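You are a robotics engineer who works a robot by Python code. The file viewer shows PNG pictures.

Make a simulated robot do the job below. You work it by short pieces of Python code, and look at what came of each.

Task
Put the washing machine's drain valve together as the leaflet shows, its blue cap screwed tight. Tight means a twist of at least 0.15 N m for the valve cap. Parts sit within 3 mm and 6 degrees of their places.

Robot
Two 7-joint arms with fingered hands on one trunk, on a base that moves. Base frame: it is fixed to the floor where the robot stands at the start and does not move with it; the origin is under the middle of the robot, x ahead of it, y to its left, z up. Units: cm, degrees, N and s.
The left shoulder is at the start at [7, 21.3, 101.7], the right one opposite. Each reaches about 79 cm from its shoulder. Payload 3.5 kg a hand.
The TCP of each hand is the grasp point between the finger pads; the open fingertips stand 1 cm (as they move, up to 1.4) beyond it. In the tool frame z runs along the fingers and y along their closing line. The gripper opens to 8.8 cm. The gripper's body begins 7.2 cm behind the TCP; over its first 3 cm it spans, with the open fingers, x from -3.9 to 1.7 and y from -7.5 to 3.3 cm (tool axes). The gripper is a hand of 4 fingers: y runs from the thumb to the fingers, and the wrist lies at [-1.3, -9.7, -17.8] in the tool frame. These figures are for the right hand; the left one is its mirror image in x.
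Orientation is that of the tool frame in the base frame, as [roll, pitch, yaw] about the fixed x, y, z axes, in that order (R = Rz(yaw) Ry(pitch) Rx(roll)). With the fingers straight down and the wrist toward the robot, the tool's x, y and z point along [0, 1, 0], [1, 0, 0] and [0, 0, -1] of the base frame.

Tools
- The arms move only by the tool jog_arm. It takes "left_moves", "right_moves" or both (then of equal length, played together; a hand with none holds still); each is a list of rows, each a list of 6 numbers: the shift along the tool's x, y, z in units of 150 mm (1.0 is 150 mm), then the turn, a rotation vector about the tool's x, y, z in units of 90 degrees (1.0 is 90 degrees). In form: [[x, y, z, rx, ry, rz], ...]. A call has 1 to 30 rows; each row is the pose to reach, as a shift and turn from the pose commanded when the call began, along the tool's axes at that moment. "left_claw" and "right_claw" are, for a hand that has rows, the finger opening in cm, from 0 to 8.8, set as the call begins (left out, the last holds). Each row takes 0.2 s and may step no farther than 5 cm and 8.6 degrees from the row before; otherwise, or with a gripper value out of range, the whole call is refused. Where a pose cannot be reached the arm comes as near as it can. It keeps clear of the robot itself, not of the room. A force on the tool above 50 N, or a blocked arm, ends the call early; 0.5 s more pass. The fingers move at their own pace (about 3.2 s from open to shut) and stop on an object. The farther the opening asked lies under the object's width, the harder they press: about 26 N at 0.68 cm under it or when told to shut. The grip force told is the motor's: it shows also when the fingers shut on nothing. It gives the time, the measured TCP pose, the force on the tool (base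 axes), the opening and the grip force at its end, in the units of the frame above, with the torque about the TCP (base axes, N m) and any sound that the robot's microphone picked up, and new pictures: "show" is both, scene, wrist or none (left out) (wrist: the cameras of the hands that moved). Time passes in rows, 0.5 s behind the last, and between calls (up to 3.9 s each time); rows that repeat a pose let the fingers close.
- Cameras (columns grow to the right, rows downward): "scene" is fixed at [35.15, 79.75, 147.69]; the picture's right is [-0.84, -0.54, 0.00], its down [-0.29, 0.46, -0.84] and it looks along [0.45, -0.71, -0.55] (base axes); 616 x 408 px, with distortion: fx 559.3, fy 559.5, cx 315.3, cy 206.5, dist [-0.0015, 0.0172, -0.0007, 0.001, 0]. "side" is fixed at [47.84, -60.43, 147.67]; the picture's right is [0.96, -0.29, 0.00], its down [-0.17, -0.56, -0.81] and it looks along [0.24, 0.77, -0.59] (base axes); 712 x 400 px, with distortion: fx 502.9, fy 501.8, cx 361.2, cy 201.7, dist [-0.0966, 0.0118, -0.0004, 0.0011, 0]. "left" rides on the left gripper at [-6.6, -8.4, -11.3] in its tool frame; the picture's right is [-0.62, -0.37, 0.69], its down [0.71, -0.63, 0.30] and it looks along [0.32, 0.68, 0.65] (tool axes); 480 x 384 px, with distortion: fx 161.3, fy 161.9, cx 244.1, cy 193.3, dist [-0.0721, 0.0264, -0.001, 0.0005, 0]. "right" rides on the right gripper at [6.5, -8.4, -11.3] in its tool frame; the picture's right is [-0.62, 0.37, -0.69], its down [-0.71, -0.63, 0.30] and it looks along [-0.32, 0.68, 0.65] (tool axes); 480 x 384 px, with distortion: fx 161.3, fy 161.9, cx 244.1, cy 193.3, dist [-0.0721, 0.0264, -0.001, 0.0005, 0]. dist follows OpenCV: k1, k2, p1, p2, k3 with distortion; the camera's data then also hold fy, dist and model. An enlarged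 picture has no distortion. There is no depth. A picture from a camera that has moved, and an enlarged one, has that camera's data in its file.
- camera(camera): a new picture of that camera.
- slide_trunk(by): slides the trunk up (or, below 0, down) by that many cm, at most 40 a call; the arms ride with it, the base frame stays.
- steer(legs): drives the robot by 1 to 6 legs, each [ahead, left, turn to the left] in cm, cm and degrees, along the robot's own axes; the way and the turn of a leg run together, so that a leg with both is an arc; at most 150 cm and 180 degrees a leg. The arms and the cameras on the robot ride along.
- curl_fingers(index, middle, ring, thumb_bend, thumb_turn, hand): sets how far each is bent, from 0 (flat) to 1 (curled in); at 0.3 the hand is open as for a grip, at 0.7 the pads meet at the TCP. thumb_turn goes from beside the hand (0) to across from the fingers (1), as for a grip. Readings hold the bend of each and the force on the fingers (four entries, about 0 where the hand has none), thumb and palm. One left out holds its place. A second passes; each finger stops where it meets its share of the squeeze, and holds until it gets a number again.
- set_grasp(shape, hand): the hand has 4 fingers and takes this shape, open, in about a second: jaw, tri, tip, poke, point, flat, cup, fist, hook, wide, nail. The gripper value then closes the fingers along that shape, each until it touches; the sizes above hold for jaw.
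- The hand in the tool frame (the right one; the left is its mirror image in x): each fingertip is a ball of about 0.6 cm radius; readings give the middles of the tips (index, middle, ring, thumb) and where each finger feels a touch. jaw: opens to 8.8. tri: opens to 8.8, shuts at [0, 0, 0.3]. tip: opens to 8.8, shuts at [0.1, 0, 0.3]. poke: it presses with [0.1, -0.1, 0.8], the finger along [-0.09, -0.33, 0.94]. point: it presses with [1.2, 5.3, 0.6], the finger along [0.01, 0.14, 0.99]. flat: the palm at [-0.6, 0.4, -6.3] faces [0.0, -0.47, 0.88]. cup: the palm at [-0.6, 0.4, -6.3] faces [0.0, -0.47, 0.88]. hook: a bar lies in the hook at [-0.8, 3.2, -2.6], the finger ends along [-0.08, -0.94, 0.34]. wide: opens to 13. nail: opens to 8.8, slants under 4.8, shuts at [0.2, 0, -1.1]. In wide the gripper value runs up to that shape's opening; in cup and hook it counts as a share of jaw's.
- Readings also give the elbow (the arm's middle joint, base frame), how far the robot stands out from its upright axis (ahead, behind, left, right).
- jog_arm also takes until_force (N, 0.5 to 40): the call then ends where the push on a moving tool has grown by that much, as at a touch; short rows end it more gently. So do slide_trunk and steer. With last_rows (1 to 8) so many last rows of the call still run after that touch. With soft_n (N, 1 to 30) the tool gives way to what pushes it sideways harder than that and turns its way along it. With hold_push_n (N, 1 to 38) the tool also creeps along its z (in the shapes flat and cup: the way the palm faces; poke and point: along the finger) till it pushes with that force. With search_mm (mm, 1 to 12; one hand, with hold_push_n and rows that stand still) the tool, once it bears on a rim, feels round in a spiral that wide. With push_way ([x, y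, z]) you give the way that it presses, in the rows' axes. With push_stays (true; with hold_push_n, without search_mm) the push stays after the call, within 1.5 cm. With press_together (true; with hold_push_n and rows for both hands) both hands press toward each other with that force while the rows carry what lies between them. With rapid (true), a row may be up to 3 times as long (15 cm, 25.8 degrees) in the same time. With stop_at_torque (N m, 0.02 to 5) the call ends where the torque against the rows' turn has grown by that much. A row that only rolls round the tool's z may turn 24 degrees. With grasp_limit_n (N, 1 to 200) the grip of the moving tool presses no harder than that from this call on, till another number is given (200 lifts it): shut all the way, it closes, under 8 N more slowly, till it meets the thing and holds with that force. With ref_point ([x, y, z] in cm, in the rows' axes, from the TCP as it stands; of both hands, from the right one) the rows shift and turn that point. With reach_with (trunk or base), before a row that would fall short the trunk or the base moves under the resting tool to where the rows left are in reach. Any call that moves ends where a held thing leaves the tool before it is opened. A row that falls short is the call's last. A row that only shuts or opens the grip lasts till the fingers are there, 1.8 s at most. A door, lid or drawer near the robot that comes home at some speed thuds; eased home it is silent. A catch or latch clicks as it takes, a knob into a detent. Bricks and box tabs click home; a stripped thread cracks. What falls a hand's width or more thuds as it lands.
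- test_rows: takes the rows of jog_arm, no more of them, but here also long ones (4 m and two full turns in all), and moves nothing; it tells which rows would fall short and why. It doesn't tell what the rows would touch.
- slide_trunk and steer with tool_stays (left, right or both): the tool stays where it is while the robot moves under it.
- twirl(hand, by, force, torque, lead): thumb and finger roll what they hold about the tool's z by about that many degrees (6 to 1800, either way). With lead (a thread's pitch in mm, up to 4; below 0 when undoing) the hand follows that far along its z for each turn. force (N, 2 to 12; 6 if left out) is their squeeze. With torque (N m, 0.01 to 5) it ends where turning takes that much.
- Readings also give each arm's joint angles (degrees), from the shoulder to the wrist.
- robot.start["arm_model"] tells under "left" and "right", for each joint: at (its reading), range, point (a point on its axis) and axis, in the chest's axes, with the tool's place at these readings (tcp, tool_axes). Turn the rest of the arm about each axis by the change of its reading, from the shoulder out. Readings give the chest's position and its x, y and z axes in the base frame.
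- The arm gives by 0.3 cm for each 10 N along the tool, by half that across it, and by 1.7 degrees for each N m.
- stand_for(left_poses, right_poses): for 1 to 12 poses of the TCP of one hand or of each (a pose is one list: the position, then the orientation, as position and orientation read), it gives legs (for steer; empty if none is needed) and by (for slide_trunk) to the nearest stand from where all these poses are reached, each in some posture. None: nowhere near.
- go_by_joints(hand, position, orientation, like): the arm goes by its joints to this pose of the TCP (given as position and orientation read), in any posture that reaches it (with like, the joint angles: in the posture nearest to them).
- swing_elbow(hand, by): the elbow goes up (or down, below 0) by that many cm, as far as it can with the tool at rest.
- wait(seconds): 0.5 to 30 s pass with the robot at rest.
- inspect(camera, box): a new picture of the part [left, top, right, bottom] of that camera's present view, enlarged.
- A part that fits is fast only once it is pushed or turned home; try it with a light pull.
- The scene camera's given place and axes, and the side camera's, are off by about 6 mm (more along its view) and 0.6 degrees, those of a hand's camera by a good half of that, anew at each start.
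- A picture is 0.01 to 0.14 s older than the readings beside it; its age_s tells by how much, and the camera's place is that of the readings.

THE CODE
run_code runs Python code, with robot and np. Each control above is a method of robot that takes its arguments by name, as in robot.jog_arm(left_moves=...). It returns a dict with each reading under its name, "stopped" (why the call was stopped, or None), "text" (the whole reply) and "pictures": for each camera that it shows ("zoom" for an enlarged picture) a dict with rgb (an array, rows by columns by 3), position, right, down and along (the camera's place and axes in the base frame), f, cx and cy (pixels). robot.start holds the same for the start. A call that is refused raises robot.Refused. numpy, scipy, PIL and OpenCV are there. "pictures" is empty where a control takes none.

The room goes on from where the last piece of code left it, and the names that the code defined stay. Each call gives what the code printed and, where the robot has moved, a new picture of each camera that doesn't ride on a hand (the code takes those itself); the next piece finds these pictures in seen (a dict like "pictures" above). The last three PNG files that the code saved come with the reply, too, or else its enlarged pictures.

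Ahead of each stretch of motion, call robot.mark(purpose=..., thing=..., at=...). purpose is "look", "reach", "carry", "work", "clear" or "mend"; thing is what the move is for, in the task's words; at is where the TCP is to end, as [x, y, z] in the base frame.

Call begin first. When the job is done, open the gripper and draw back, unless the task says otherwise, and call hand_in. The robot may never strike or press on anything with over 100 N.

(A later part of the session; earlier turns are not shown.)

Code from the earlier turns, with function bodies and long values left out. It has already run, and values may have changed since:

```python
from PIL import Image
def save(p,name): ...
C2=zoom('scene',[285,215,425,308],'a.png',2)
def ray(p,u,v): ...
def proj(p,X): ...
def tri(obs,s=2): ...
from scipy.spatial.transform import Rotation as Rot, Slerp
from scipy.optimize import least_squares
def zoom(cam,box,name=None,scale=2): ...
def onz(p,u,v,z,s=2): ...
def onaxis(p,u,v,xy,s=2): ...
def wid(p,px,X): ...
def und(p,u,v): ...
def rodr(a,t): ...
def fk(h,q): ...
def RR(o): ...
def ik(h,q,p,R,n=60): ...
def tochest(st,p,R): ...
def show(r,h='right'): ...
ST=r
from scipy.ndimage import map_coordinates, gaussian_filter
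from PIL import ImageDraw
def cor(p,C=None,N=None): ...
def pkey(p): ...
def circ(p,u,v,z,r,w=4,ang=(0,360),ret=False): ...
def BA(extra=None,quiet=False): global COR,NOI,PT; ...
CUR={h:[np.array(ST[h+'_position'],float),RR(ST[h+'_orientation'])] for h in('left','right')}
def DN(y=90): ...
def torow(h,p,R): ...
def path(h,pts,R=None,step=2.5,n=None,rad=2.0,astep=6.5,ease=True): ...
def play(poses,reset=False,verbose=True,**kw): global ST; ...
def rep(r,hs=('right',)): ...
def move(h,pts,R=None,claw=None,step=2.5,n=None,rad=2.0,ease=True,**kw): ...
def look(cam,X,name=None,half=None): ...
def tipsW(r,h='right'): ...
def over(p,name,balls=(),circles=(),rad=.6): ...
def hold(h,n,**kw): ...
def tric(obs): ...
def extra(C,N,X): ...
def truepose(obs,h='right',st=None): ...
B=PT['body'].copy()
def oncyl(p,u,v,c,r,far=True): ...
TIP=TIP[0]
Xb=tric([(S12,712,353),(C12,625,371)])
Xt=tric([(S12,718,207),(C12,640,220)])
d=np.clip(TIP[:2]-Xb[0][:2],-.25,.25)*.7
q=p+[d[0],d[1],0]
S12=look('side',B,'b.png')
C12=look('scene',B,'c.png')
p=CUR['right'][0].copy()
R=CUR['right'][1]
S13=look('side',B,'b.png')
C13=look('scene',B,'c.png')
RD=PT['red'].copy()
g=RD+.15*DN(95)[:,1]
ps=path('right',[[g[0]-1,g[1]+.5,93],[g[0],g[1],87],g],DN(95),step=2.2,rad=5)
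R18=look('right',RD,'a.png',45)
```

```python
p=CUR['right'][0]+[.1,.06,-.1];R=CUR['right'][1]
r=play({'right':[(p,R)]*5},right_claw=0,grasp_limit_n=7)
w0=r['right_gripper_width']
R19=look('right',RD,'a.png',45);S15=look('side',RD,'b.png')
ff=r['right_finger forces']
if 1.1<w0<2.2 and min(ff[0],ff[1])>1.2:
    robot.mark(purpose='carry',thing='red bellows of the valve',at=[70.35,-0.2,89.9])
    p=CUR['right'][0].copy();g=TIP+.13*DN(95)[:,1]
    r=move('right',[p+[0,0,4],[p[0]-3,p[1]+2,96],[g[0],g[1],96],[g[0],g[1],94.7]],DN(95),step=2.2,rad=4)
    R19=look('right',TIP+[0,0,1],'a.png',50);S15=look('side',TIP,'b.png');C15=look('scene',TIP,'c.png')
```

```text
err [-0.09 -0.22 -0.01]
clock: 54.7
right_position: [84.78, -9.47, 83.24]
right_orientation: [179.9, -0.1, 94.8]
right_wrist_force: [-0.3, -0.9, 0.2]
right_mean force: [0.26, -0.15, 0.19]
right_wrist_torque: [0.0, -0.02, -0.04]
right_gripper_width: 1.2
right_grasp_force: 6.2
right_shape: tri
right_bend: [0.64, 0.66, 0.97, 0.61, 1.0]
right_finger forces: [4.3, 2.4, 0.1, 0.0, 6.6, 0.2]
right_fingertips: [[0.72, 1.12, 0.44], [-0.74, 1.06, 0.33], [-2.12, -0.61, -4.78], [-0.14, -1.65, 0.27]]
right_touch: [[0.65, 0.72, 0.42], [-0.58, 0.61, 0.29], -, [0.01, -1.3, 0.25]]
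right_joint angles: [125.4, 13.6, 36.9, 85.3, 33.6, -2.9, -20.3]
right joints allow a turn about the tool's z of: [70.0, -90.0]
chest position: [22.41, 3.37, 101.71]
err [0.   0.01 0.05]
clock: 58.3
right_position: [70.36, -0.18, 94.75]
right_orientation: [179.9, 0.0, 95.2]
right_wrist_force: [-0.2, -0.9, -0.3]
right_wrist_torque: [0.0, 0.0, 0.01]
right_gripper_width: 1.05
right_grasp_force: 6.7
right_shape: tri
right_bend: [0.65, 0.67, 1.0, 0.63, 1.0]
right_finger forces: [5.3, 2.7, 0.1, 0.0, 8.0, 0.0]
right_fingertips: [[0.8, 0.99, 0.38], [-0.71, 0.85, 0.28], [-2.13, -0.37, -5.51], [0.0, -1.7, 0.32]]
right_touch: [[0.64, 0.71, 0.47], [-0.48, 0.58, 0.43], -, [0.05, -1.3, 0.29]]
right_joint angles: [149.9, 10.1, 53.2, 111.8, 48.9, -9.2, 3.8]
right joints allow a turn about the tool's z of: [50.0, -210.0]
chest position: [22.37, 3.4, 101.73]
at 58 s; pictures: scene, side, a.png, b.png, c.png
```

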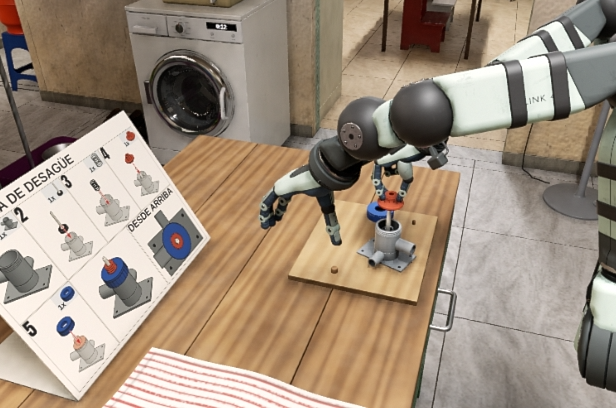

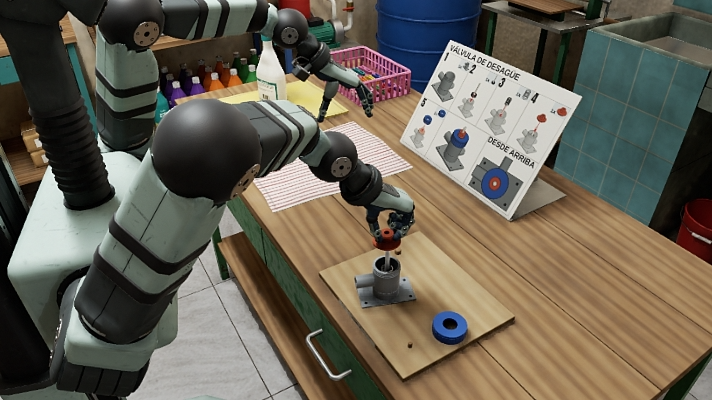

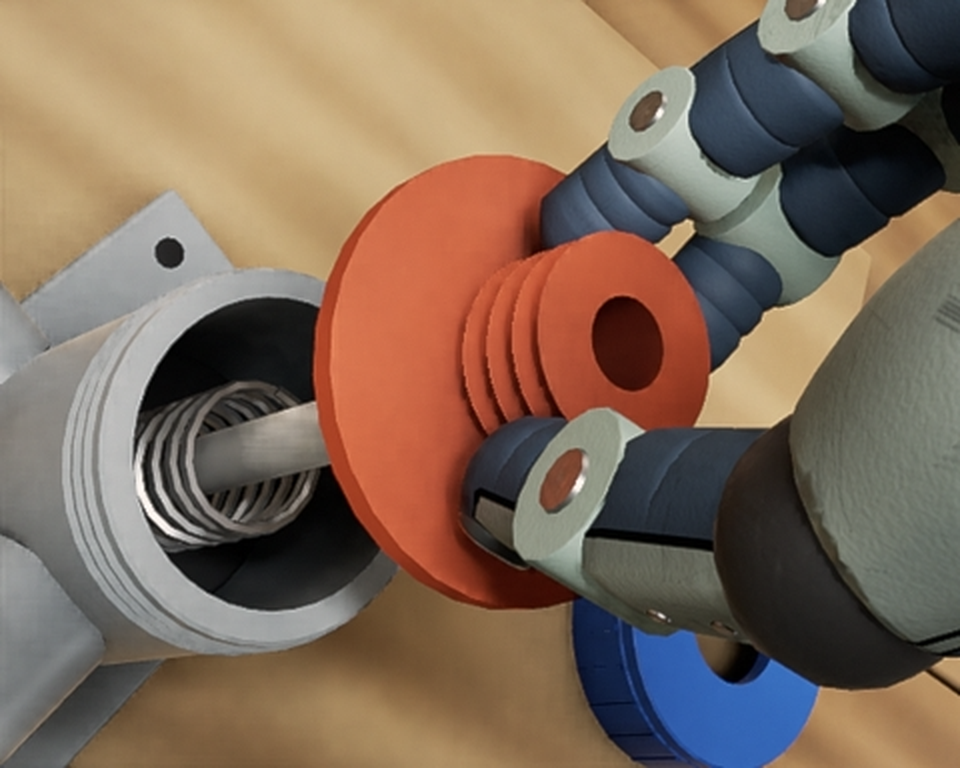

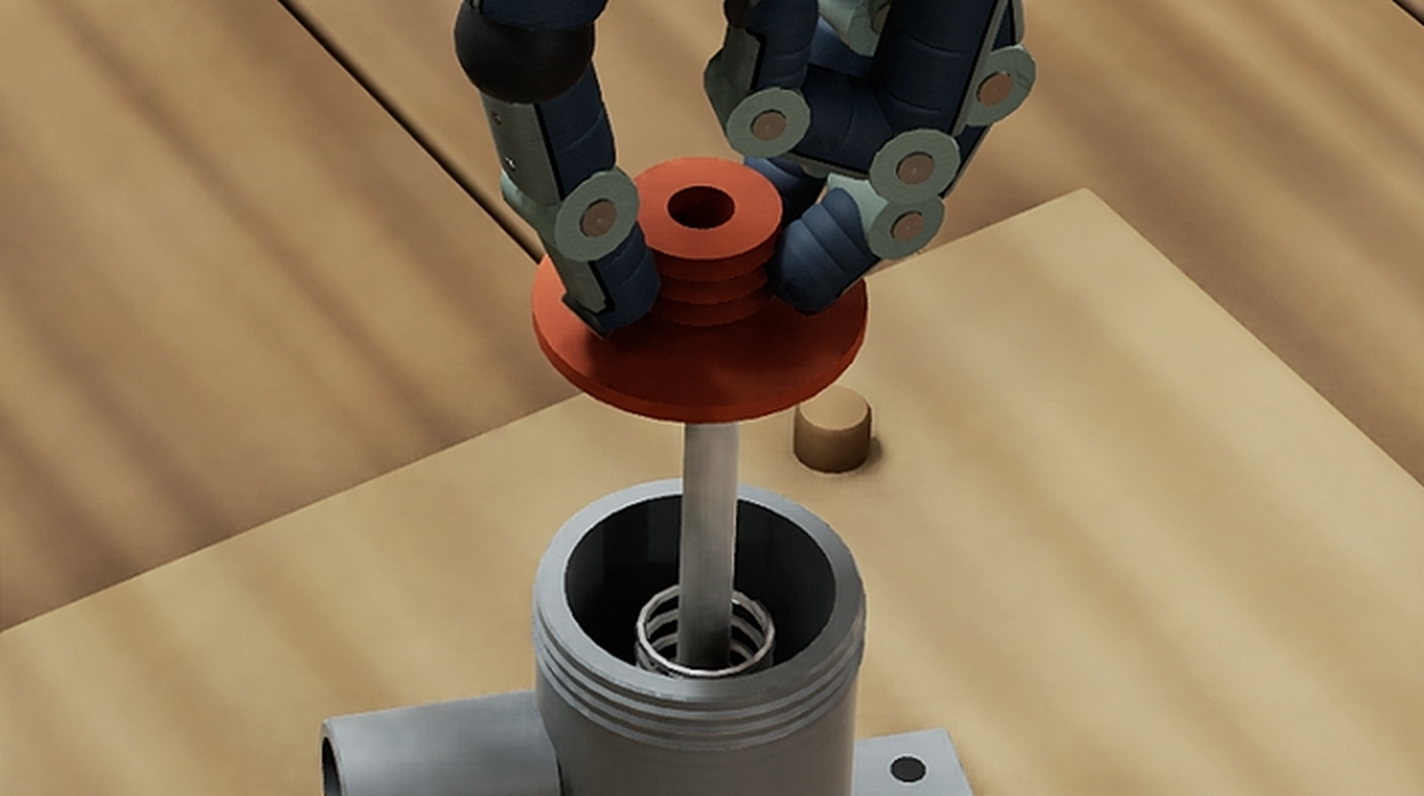

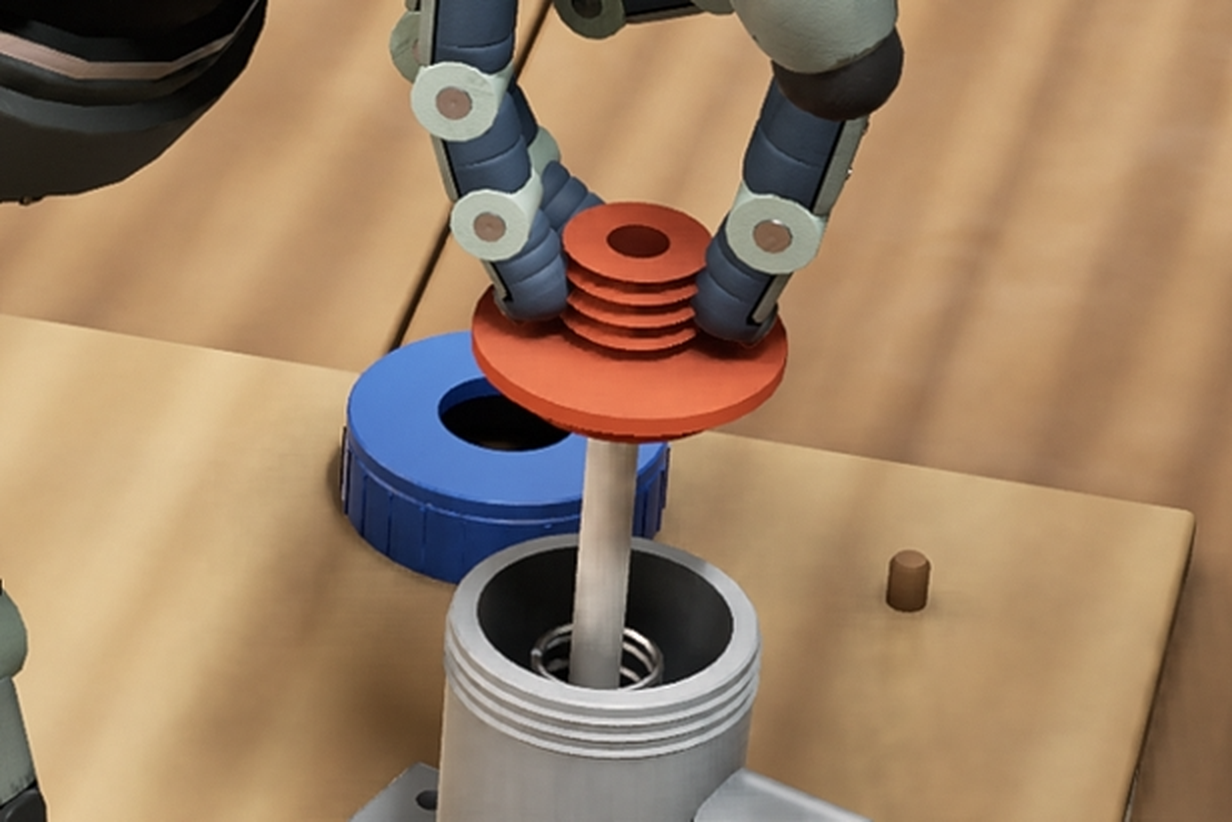

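```python
def fitpose(pics,X0,model,t0=(0,0),ws=(4,3,2,2,1.5),names=None,fixr=.02):
    x=np.r_[X0,t0,[m[1] for m in model],[m[0] for m in model],0,0,0];n=len(model);x00=x.copy()
    ims=[gaussian_filter(p['rgb'].astype(float),(.7,.7,0)) for p in pics];qs=[cor(p) for p in pics]
    def pts(x,k,th,q):
        Rm=Rot.from_rotvec(np.radians([x[3],x[4],0])).as_matrix();r=x[5+k]
        P=x[:3]+np.c_[r*np.cos(th),r*np.sin(th),0*th+x[5+n+k]]@Rm.T
        return proj(q,P+(x[-3:] if q['cam'] in('right','left') else 0))
    for w in ws:
        D=[]
        for im,q in zip(ims,qs):
            az=np.arctan2(*(q['position']-x[:3])[[1,0]])
            for k,m in enumerate(model):
                th=az+np.radians({'all':np.arange(0,360,4),'near':np.arange(-80,81,4),'far':np.arange(100,261,4)}[m[2]])
                a=pts(x,k,th,q);tt=pts(x,k,th+.01,q)-a;nn=np.c_[tt[:,1],-tt[:,0]];nn/=np.linalg.norm(nn,axis=1)[:,None]
                s=np.arange(-w,w+.01,.1);P=a[:,None]+s[None,:,None]*nn[:,None];Pa=P+.6*nn[:,None];Pb=P-.6*nn[:,None]
                g=sum((map_coordinates(im[...,c],[Pa[...,1],Pa[...,0]],order=1,mode='nearest')-map_coordinates(im[...,c],[Pb[...,1],Pb[...,0]],order=1,mode='nearest'))**2 for c in range(3))
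                j=g.argmax(1);ok=(j>0)&(j<len(s)-1)&(g.max(1)>60)
                D.append((q,k,th[ok],P[np.arange(len(th)),j][ok],nn[ok]))
        def res(x): return np.concatenate([((pts(x,k,th,q)-E)*nn).sum(1)/.3 for q,k,th,E,nn in D]+[(x[5:5+n]-x00[5:5+n])/fixr,(x[5+n:5+2*n]-x00[5+n:5+2*n])/np.where(x00[5+n:5+2*n]==0,.001,.03),x[-3:]/.1])
        f=least_squares(res,x,loss='cauchy',f_scale=1.5);x=f.x
    ax=Rot.from_rotvec(np.radians([x[3],x[4],0])).as_matrix()[:,2]
    print('top',x[:3].round(2),'tilt about x,y',x[3:5].round(2),'r',x[5:5+n].round(2),'h',x[5+n:5+2*n].round(2),'hand off',x[-3:].round(2),'mad',np.median(np.abs(f.fun)).round(2))
    if names:
        for p,q,nm in zip(pics,qs,names):
            im=Image.fromarray(p['rgb']);im=im.resize((im.width*2,im.height*2),Image.LANCZOS);d=ImageDraw.Draw(im)
            for k in range(n): d.line([tuple(v) for v in pts(x,k,np.linspace(0,6.284,80),q)*2+.5],fill='lime')
            im.save(nm)
    return x[:3],x[3:5],ax
X0=tric([(S15,701,207),(C15,638,241)]);print(X0)
MR=[(0,.47,'all'),(0,1.12,'all'),(-1.66,2.38,'all'),(-1.98,2.38,'near')]
Xr,tr,ax=fitpose([R19,S15,C15],X0[0],MR,t0=(-3,0),ws=(6,4,3,2,1.5),names=['a.png','b.png','c.png'])
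print('bottom',Xr-2.6*ax,TIP)
```

```text
(array([7.001e+01, 2.000e-02, 9.514e+01]), [0.01, 0.01])
top [7.000e+01 3.000e-02 9.514e+01] tilt about x,y [-0.57 -0.78] r [0.47 1.14 2.37 2.37] h [ 0.   -0.   -1.61 -1.93] hand off [ 0.17 -0.21 -0.28] mad 0.76
bottom [7.00396528e+01 2.81642757e-03 9.25372809e+01] [70.23 -0.2  91.84]
at 58 s; pictures: a.png, b.png, c.png
```

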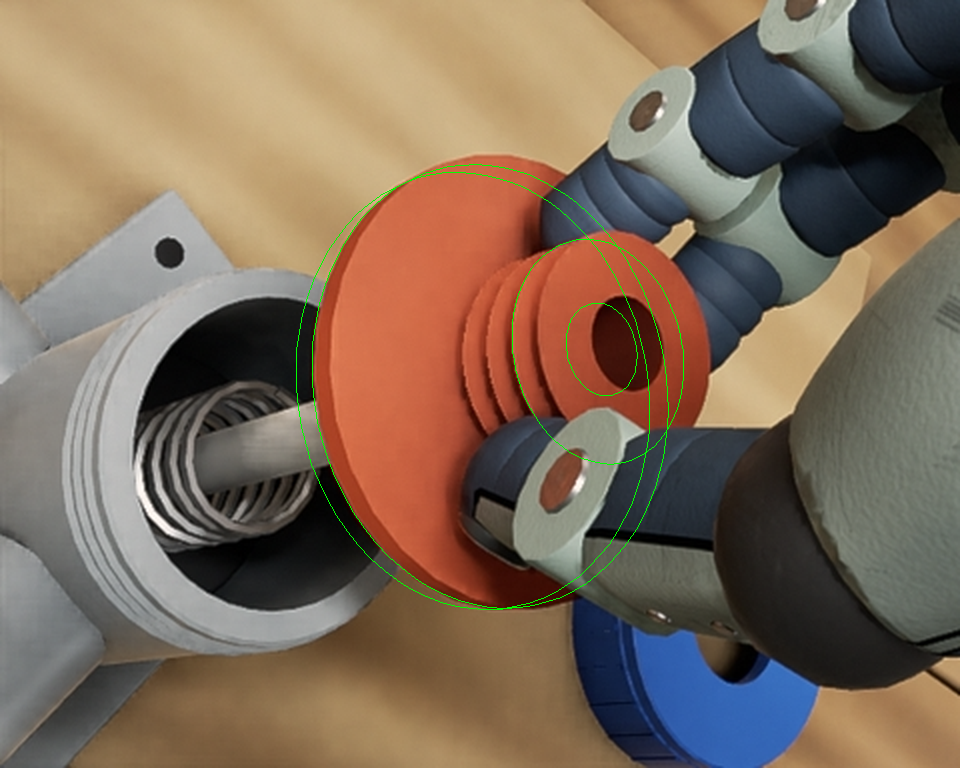

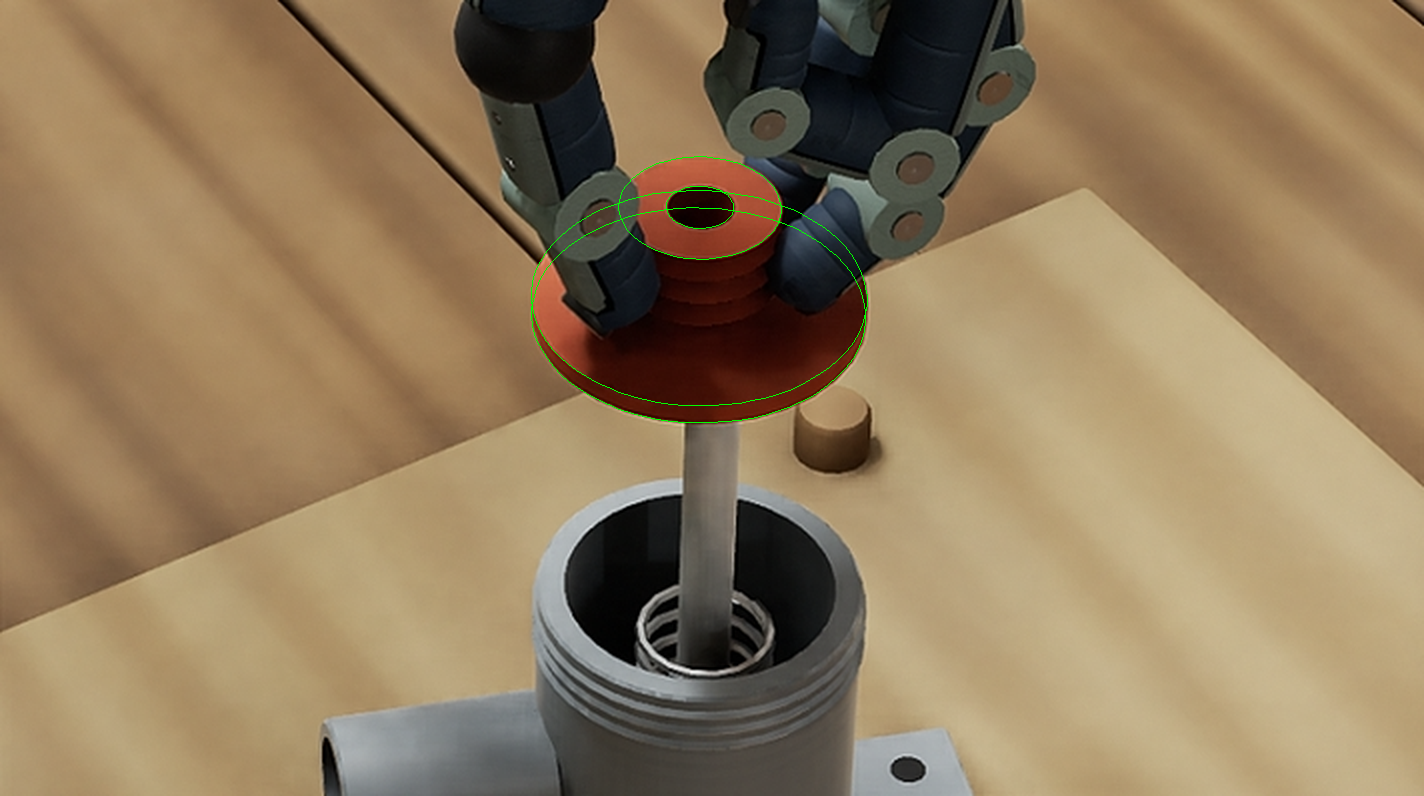

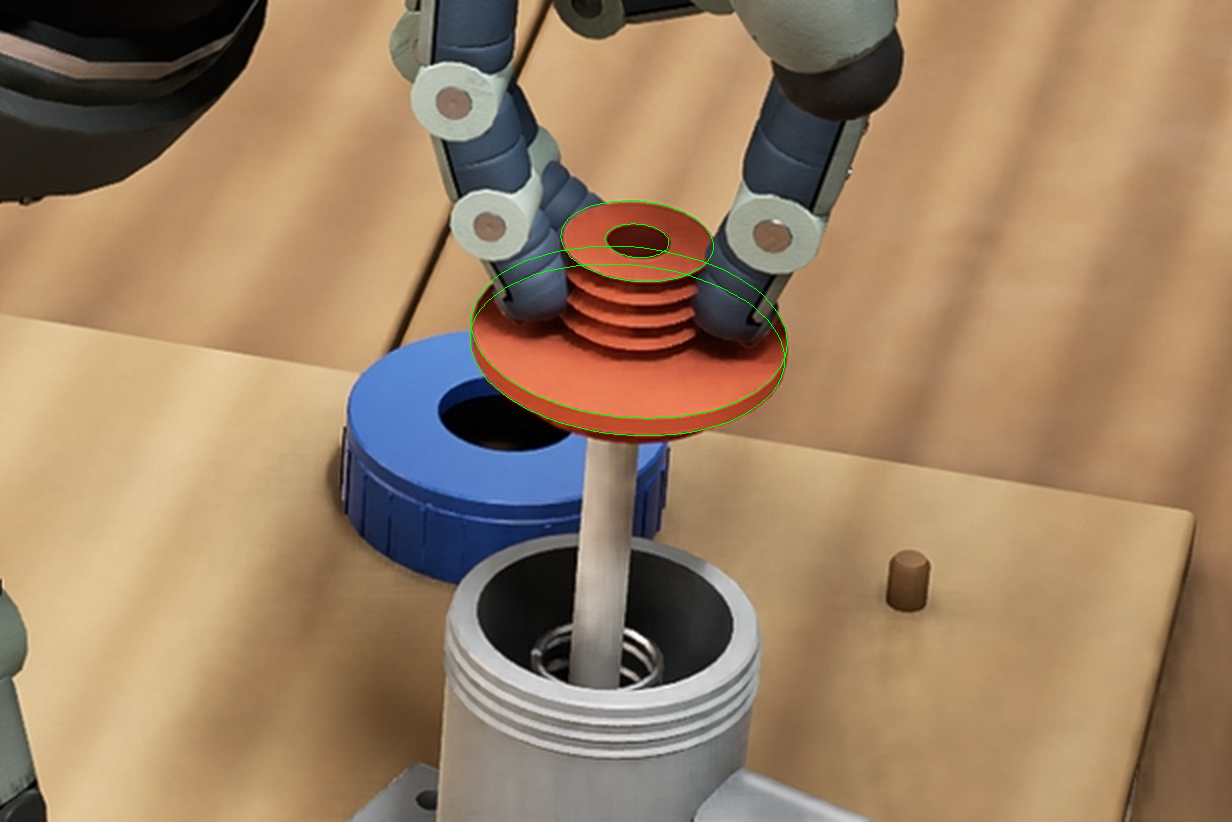

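```python
MR=[(0,.47,'all'),(0,1.14,'all'),(-1.62,2.39,'all'),(-1.93,2.39,'near')]
Xr,tr,ax=fitpose([S15,C15],Xr,MR,t0=tr,ws=(2,2,1.5))
d=np.array([70.22,-.185])-(Xr-2.6*ax)[:2];print(d)
p=CUR['right'][0].copy();R=CUR['right'][1];q=p+[d[0],d[1],0]
r=play({'right':[(q-[0,0,z],R) for z in(.1,.25,.45,.7,.95,1.2,1.5,1.9,2.35,2.8,3.25,3.7,4.05)]},until_force=2.5)
R20=look('right',B+[0,0,1],'a.png',50);S16=look('side',B+[0,0,1],'b.png');C16=look('scene',B+[0,0,1],'c.png')
```

```text
top [7.001e+01 3.000e-02 9.514e+01] tilt about x,y [-0.44 -0.75] r [0.47 1.13 2.37 2.37] h [ 0.   -0.   -1.61 -1.93] hand off [0. 0. 0.] mad 0.68
[ 0.18069121 -0.19370161]
err [-0.08 -0.    0.05]
clock: 61.3
right_position: [70.46, -0.38, 90.72]
right_orientation: [180.0, 0.0, 95.2]
right_wrist_force: [0.8, 0.0, 0.0]
right_wrist_torque: [-0.02, -0.02, -0.01]
right_gripper_width: 1.14
right_grasp_force: 7.0
right_shape: tri
right_bend: [0.64, 0.67, 1.0, 0.61, 1.0]
right_finger forces: [5.4, 3.1, 0.2, 0.1, 8.5, 0.0]
right_fingertips: [[0.79, 1.08, 0.41], [-0.72, 1.03, 0.33], [-2.13, -0.37, -5.51], [0.0, -1.7, 0.32]]
right_touch: [[0.68, 0.69, 0.45], [-0.45, 0.67, 0.28], -, [0.1, -1.28, 0.3]]
right_joint angles: [145.4, 9.0, 51.0, 114.4, 47.1, -2.4, 5.9]
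right joints allow a turn about the tool's z of: [50.0, -220.0]
chest position: [22.37, 3.4, 101.73]
at 61 s; pictures: scene, side, a.png, b.png, c.png
```

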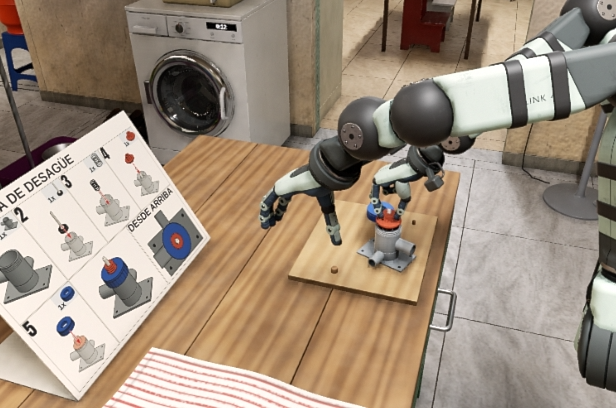

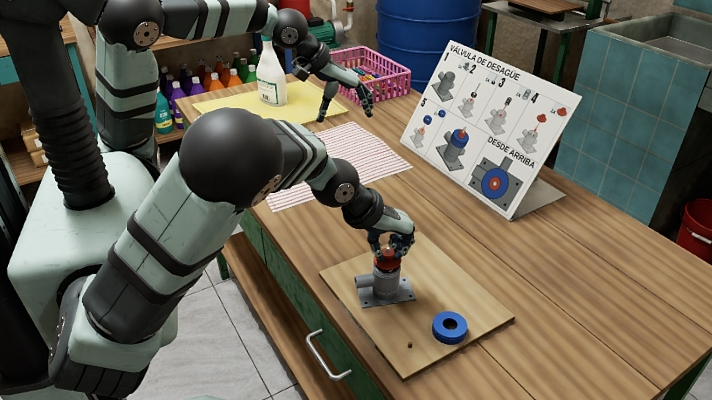

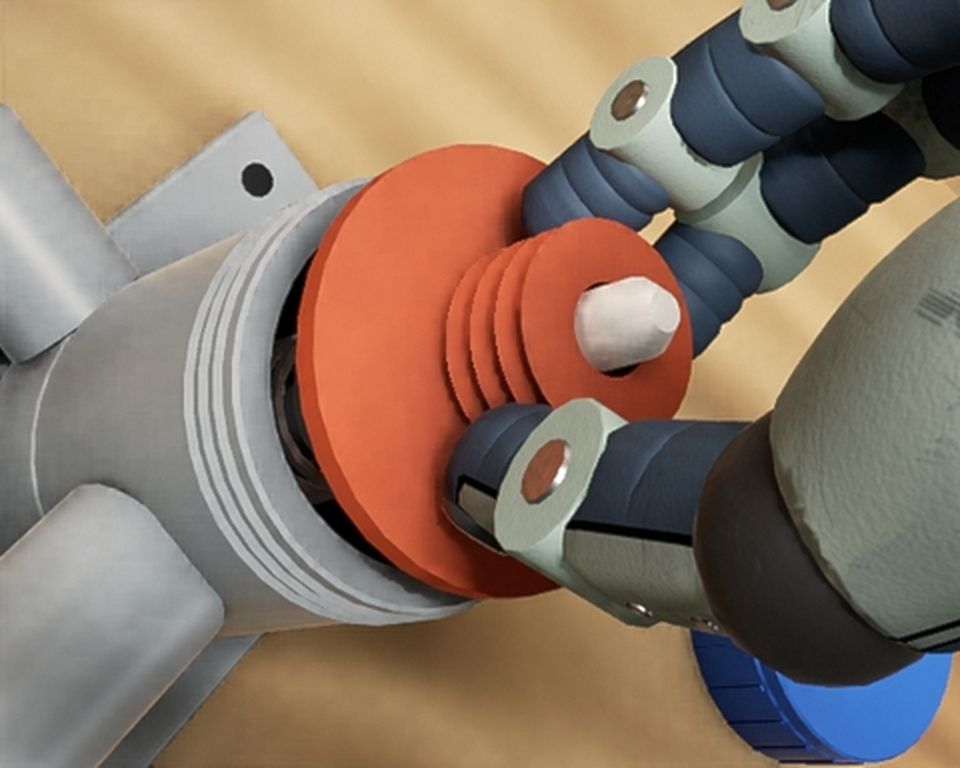

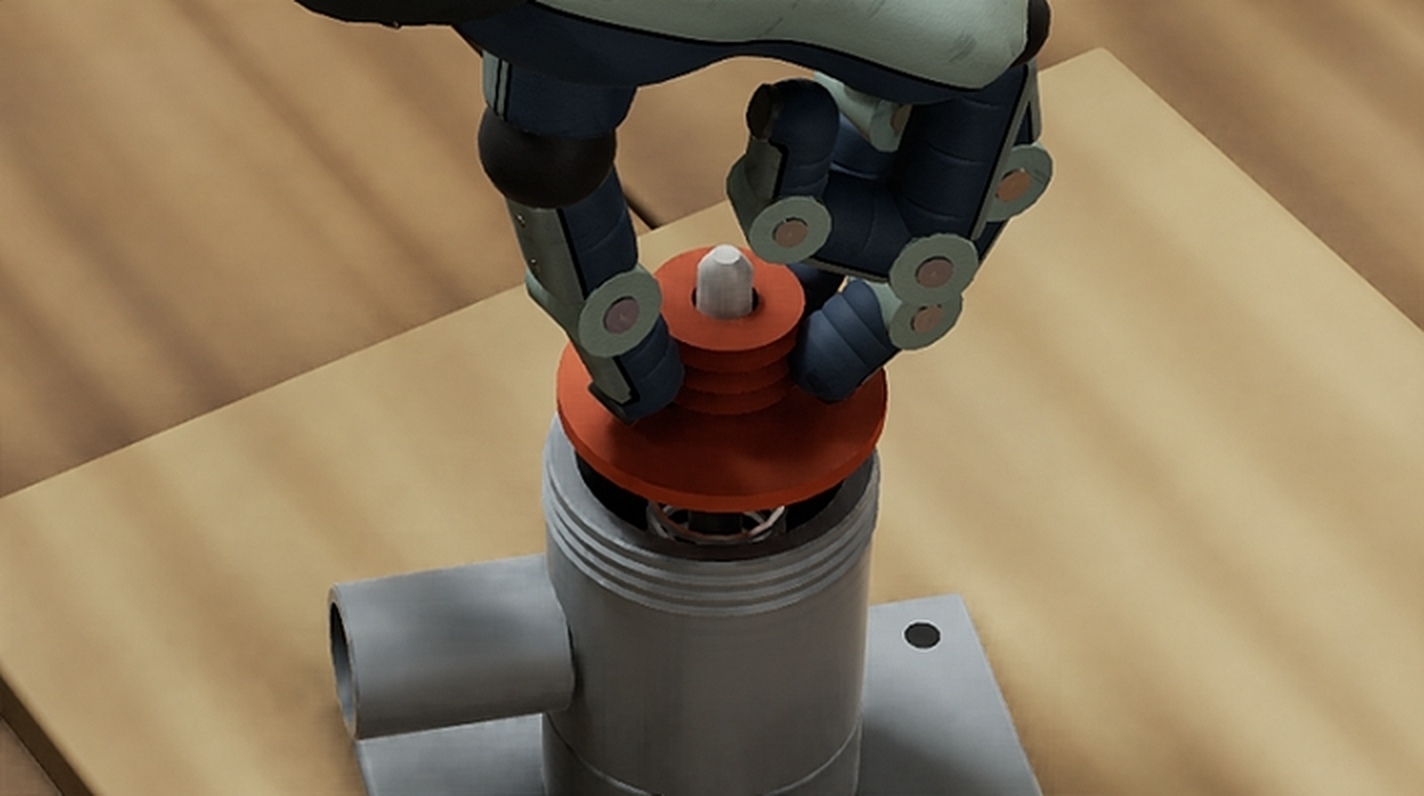

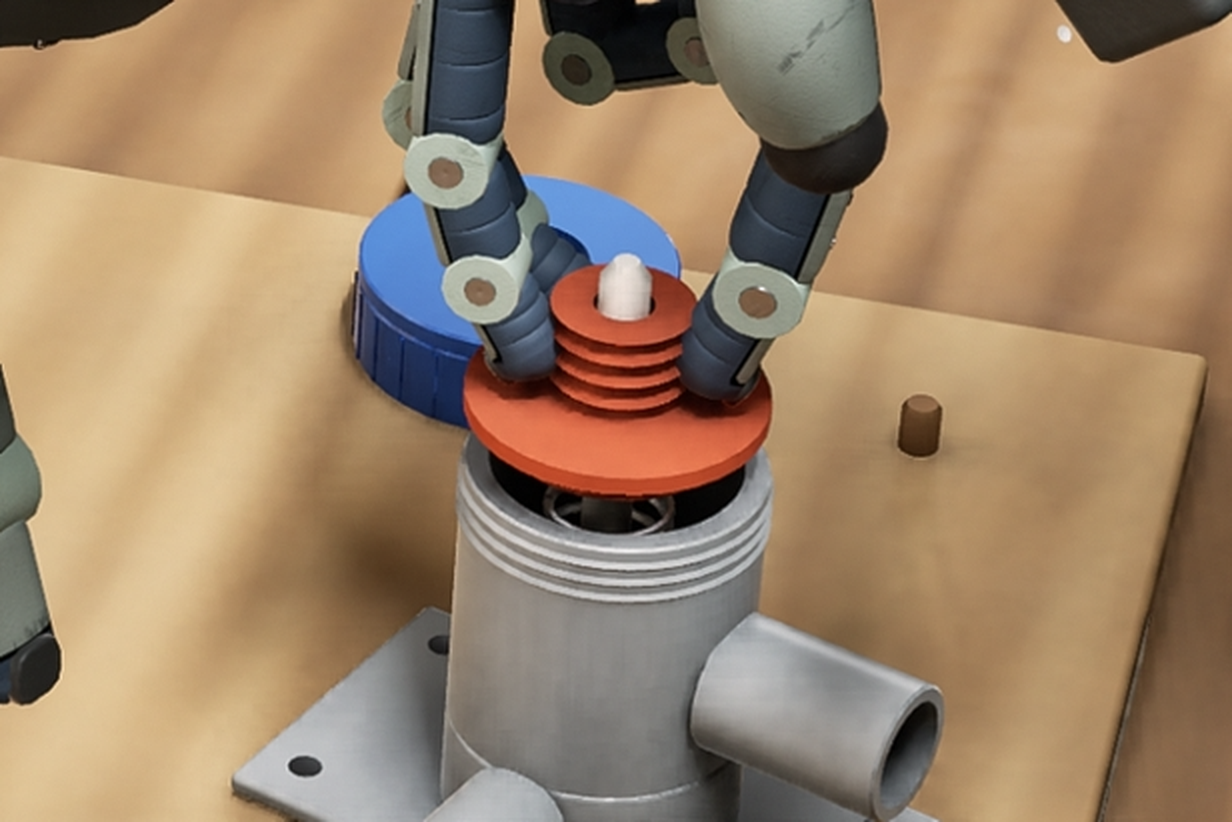

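```python
X0=tric([(S16,726,298),(C16,624,304)])[0]
Xr,tr,ax=fitpose([S16,C16],X0,MR[1:],t0=tr,ws=(3,2,1.5))
d=np.clip(B[:2]-(Xr-2.6*ax)[:2],-.15,.15);print(d)
p=CUR['right'][0].copy();R=CUR['right'][1];q=p+[d[0],d[1],0]
r=play({'right':[(q-[0,0,z],R) for z in(.1,.25,.4,.55,.7,.85,1.0,1.12,1.24,1.36)]},until_force=3.0)
R20=look('right',B+[0,0,1],'a.png',50);S16=look('side',B+[0,0,1],'b.png');C16=look('scene',B+[0,0,1],'c.png')
Xr2,tr,ax=fitpose([S16,C16],np.r_[B[:2],Xr[2]+r['right_position'][2]-90.72],MR[1:],t0=tr,ws=(4,3,2,1.5))
```

```text
top [70.22 -0.2  91.03] tilt about x,y [-0.95  0.07] r [1.13 2.37 2.37] h [-0.   -1.61 -1.92] hand off [0. 0. 0.] mad 0.66
[-0.10214148  0.07761934]
clock: 63.8
right_position: [70.52, -0.24, 89.74]
right_orientation: [179.9, -0.1, 95.2]
right_wrist_force: [0.0, 0.7, 0.5]
right_wrist_torque: [0.01, -0.01, -0.03]
right_gripper_width: 1.19
right_grasp_force: 6.9
right_shape: tri
right_bend: [0.65, 0.67, 1.0, 0.61, 1.0]
right_finger forces: [5.6, 3.2, 0.1, 0.0, 8.5, 0.0]
right_fingertips: [[0.79, 1.08, 0.41], [-0.72, 1.03, 0.33], [-2.13, -0.37, -5.51], [0.0, -1.7, 0.32]]
right_touch: [[0.7, 0.71, 0.41], [-0.52, 0.65, 0.31], -, [0.1, -1.37, 0.36]]
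right_joint angles: [144.3, 8.5, 50.5, 114.9, 46.7, -0.7, 6.6]
right joints allow a turn about the tool's z of: [50.0, -220.0]
chest position: [22.34, 3.46, 101.7]
stopped in row 10 (right hand): the force on the tool changed by as much as was asked; the commanded pose now lies on the row's line, as far along as the tool got
top [70.17 -0.13 90.05] tilt about x,y [-0.27  0.13] r [1.13 2.37 2.37] h [-0.   -1.62 -1.92] hand off [0. 0. 0.] mad 0.68
at 64 s; pictures: scene, side, a.png, b.png, c.png
```

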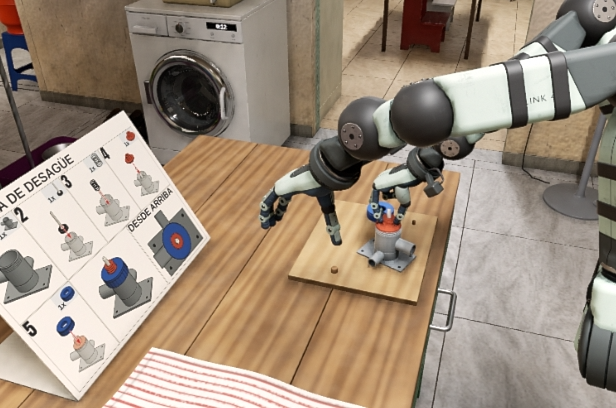

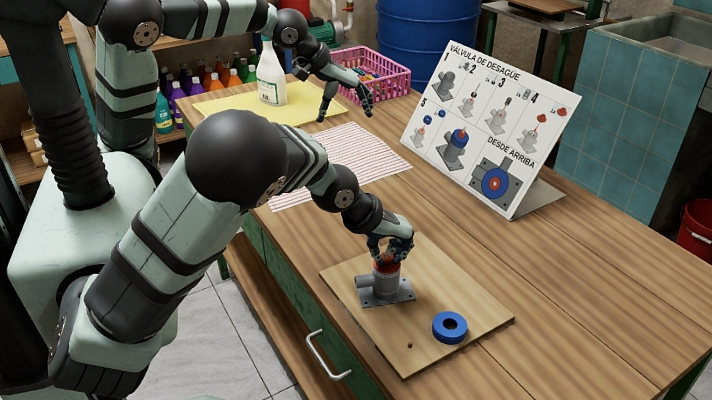

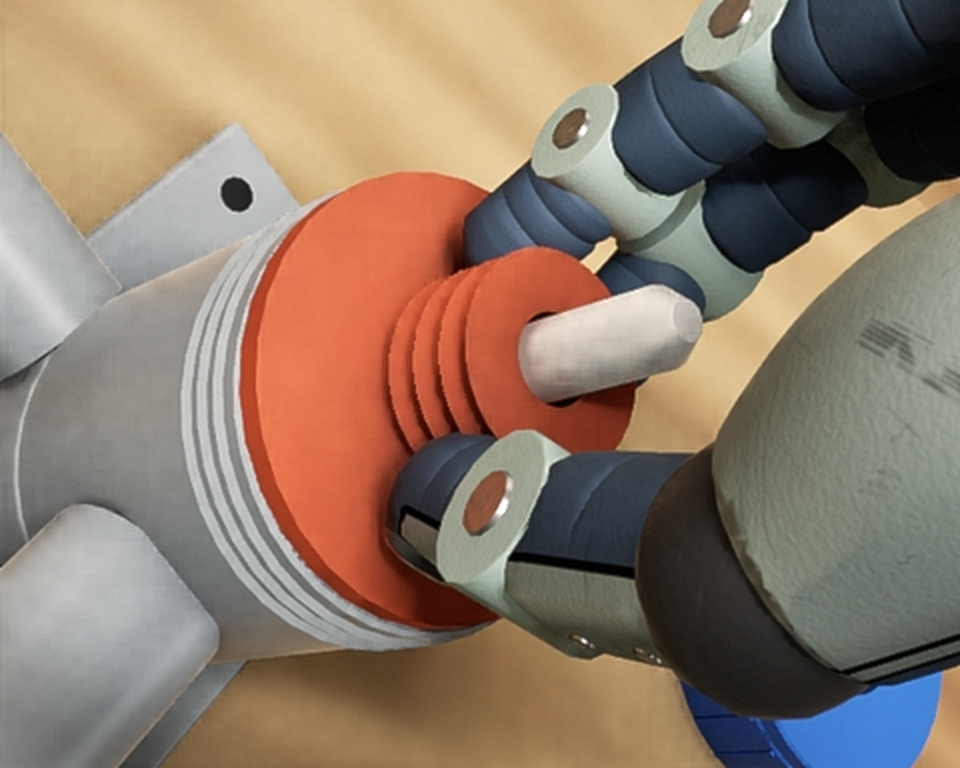

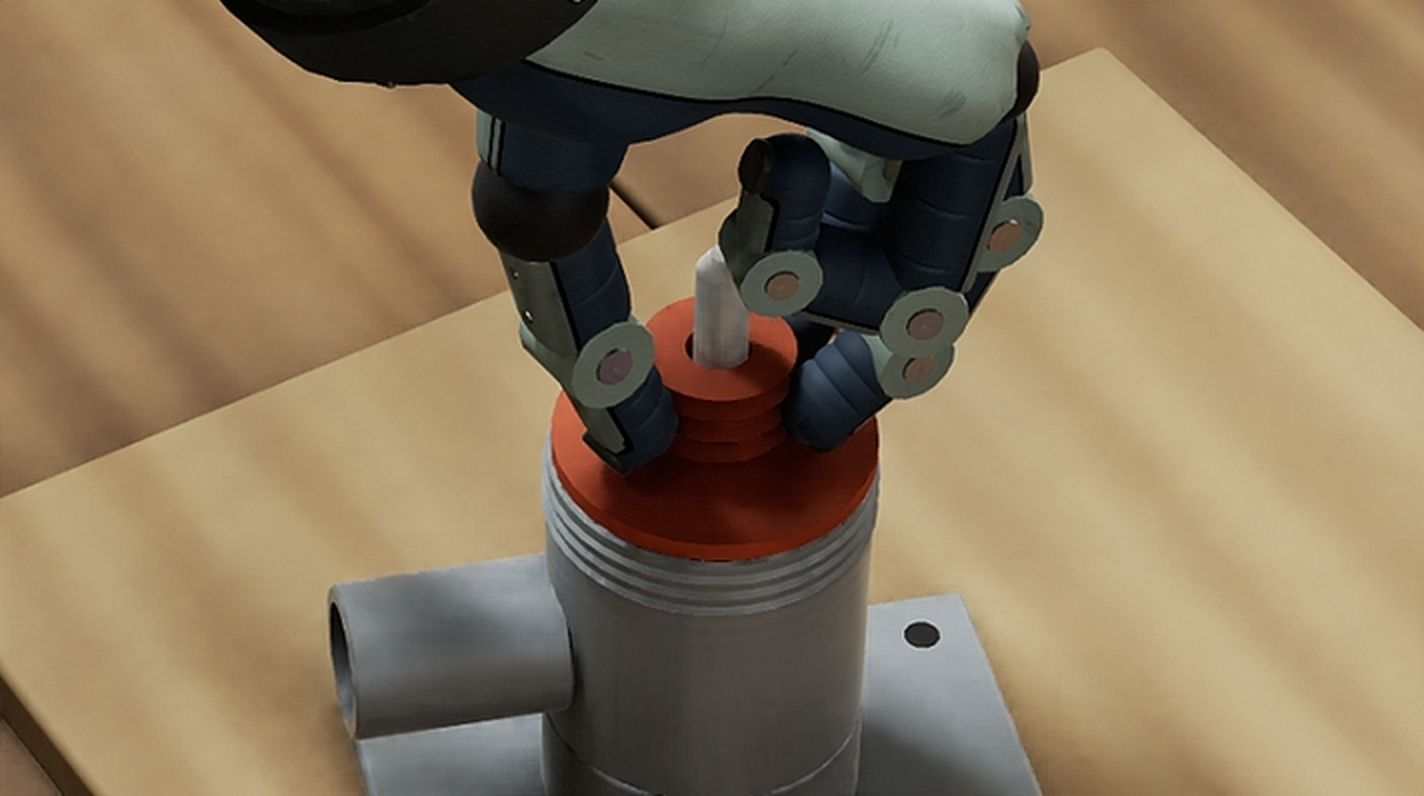

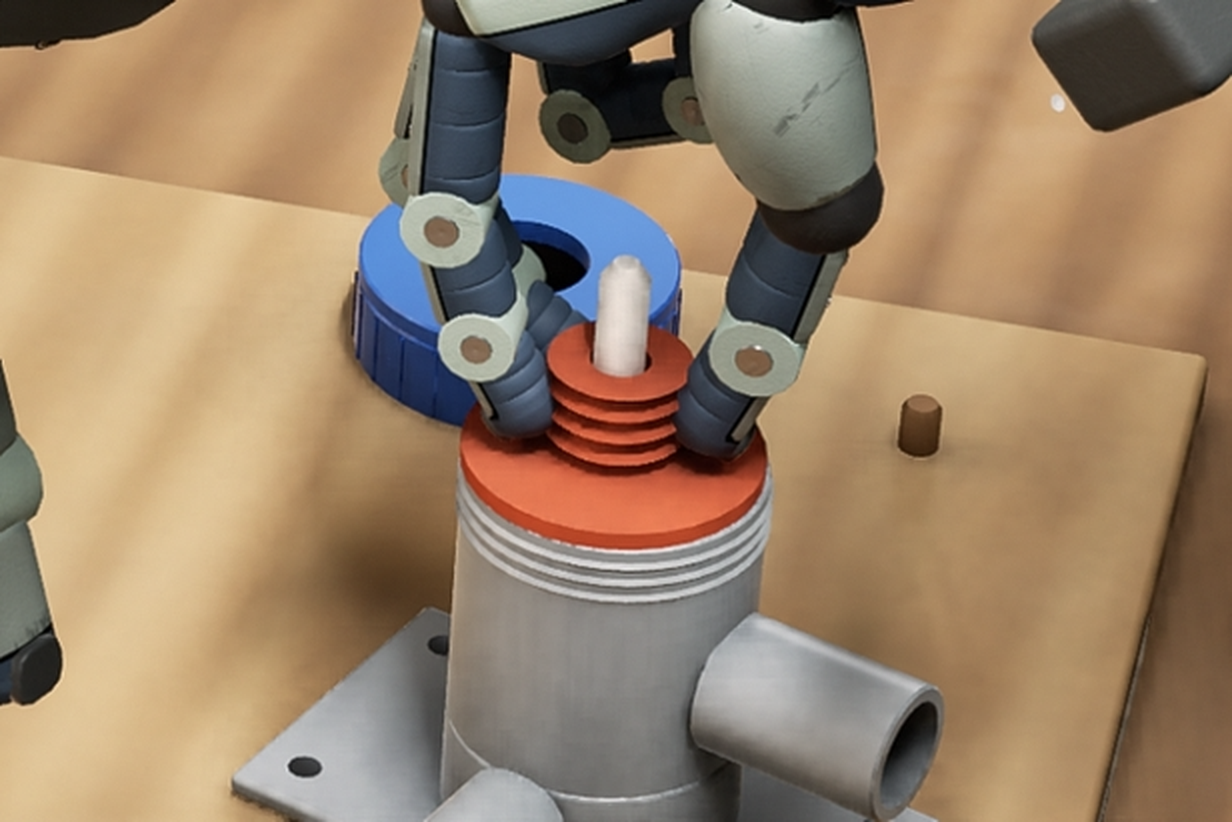

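```python
def intool(X,st=None,h='right'): st=st or ST; return (RR(st[h+'_orientation']).T@(np.array(X)-st[h+'_position'])).round(2)
for o in([(S16,925,324),(C16,571,128)],[(S16,782,286),(C16,690,108)]): X=tric(o);print(X,intool(X[0]))
u=(PT['hA']-PT['hB']+PT['hD']-PT['hC']);u[2]=0;u/=np.linalg.norm(u);U=u;V=np.array([u[1],-u[0],0]);print(U,V)
o,d=ray(cor(C2),763/2-.25,422/2-.25);E=o+d*((B-o)@V)/(d@V);print('pipe end',E,(E-B)@U,'dia',wid(C2,76,E))
az=np.degrees(np.arctan2(U[1],U[0]))
RL=Rot.from_rotvec(-np.radians(45)*V).as_matrix()@DN(az);print(RL.round(2))
PL=np.r_[(B+U*4.7)[:2],E[2]]-.33*RL[:,2]+.13*RL[:,1];print(PL)
CUR['left']=[np.array(ST['left_position'],float),RR(ST['left_orientation'])]
ps=path('left',[PL-9*RL[:,2],PL],RL);print(robot.test_rows(left_moves=[torow('left',*x) for x in ps])['text'])
st=(22.3,3.4,-.2,101.75)
q,e,P=ik('left',ST['left_joint angles'],*tochest(st,PL,RL));print(q.round(),e,(P+[22.3,3.4,101.75]).round())
CP=PT['cap'].copy()
seq=[([70.4,-.2,94],95),([77.3,-11.8,90],150),([77.3,-11.8,82.4],160),([77.3,-11.8,93],180),([70.1,-.2,95],220),([70.1,-.2,95],250),([70.1,-.2,88.3],250),([70.1,-.2,88.3],270),([70.1,-.2,88.3],230),([70.1,-.2,88.3],180),([70.1,-.2,88.3],120)]
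q=ST['right_joint angles']
for p,y in seq:
    q,e,P=ik('right',q,*tochest(st,p,DN(y)));P=P+[22.3,3.4,101.75]
    pts_=np.vstack([np.linspace(P[i],P[i+1],10) for i in(3,4,5)]);cl=[]
    for c in(S16,C16):
        d=c['position']-B;d/=np.linalg.norm(d);w=pts_-B;cl.append(np.linalg.norm(w-np.outer(w@d,d),axis=1).min().round(1))
    print(p,y,q.round(),round(e,1),cl)
```

```text
(array([72.36, -2.66, 92.14]), [0.08, 0.08]) [-2.57  1.62 -2.4 ]
(array([70.29, -2.5 , 93.25]), [0.11, 0.11]) [-2.22 -0.43 -3.51]
[0.09155208 0.99580029 0.        ] [ 0.99580029 -0.09155208  0.        ]
pipe end [70.59078417  4.99193727 82.501842  ] 5.179586677518897 dia 1.6039222490008809
[[ 0.06  1.   -0.06]
 [ 0.7  -0.09 -0.7 ]
 [-0.71  0.   -0.71]]
[70.69769429  4.7348282  82.73518724]
every row is in reach
left fingertips at the last pose, as now bent (base frame): [[75.4, 3.8, 82.8], [75.6, 4.7, 81.8], [75.7, 5.9, 81.0], [65.6, 5.2, 82.5]]
[133.   7.   8. 119. -32.  22.   5.] 3.586475614292392e-14 [[ 29.  18. 102.]
 [ 29.  25. 102.]
 [ 35.  26. 108.]
 [ 52.  28. 120.]
 [ 61.  24. 100.]
 [ 62.  19.  94.]
 [ 65.  16.  91.]]
[70.4, -0.2, 94] 95 [141.  14.  62. 111.  59.  -5.   1.] 0.0 [np.float64(12.6), np.float64(16.6)]
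[77.3, -11.8, 90] 150 [128.  38.  51.  90.  34. -31. -83.] 0.0 [np.float64(1.1), np.float64(23.0)]
[77.3, -11.8, 82.4] 160 [118.  37.  48.  87.  26. -33. -94.] 0.0 [np.float64(5.3), np.float64(17.0)]
[77.3, -11.8, 93] 180 [ 128.   28.   43.   72.   27.  -63. -105.] 0.0 [np.float64(1.5), np.float64(26.2)]
[70.1, -0.2, 95] 220 [ 130.   11.   43.   73.    9.  -79. -111.] 0.0 [np.float64(9.1), np.float64(20.1)]
[70.1, -0.2, 95] 250 [ 124.    2.   36.   58.  -17. -101. -114.] 0.0 [np.float64(9.9), np.float64(19.4)]
[70.1, -0.2, 88.3] 250 [ 119.   -0.   29.   60.  -29.  -92. -109.] 0.0 [np.float64(7.5), np.float64(14.2)]
[70.1, -0.2, 88.3] 270 [ 117.   -6.   27.   53.  -32. -103. -121.] 0.0 [np.float64(8.9), np.float64(13.5)]
[70.1, -0.2, 88.3] 230 [124.   5.  28.  70. -24. -79. -99.] 0.0 [np.float64(6.7), np.float64(14.6)]
[70.1, -0.2, 88.3] 180 [135.  17.  32.  97.  -4. -39. -76.] 0.0 [np.float64(5.7), np.float64(14.8)]
[70.1, -0.2, 88.3] 120 [137.  21.  51. 116.  37.   2. -25.] 0.0 [np.float64(6.9), np.float64(13.7)]
at 64 s; pictures: scene, side
```

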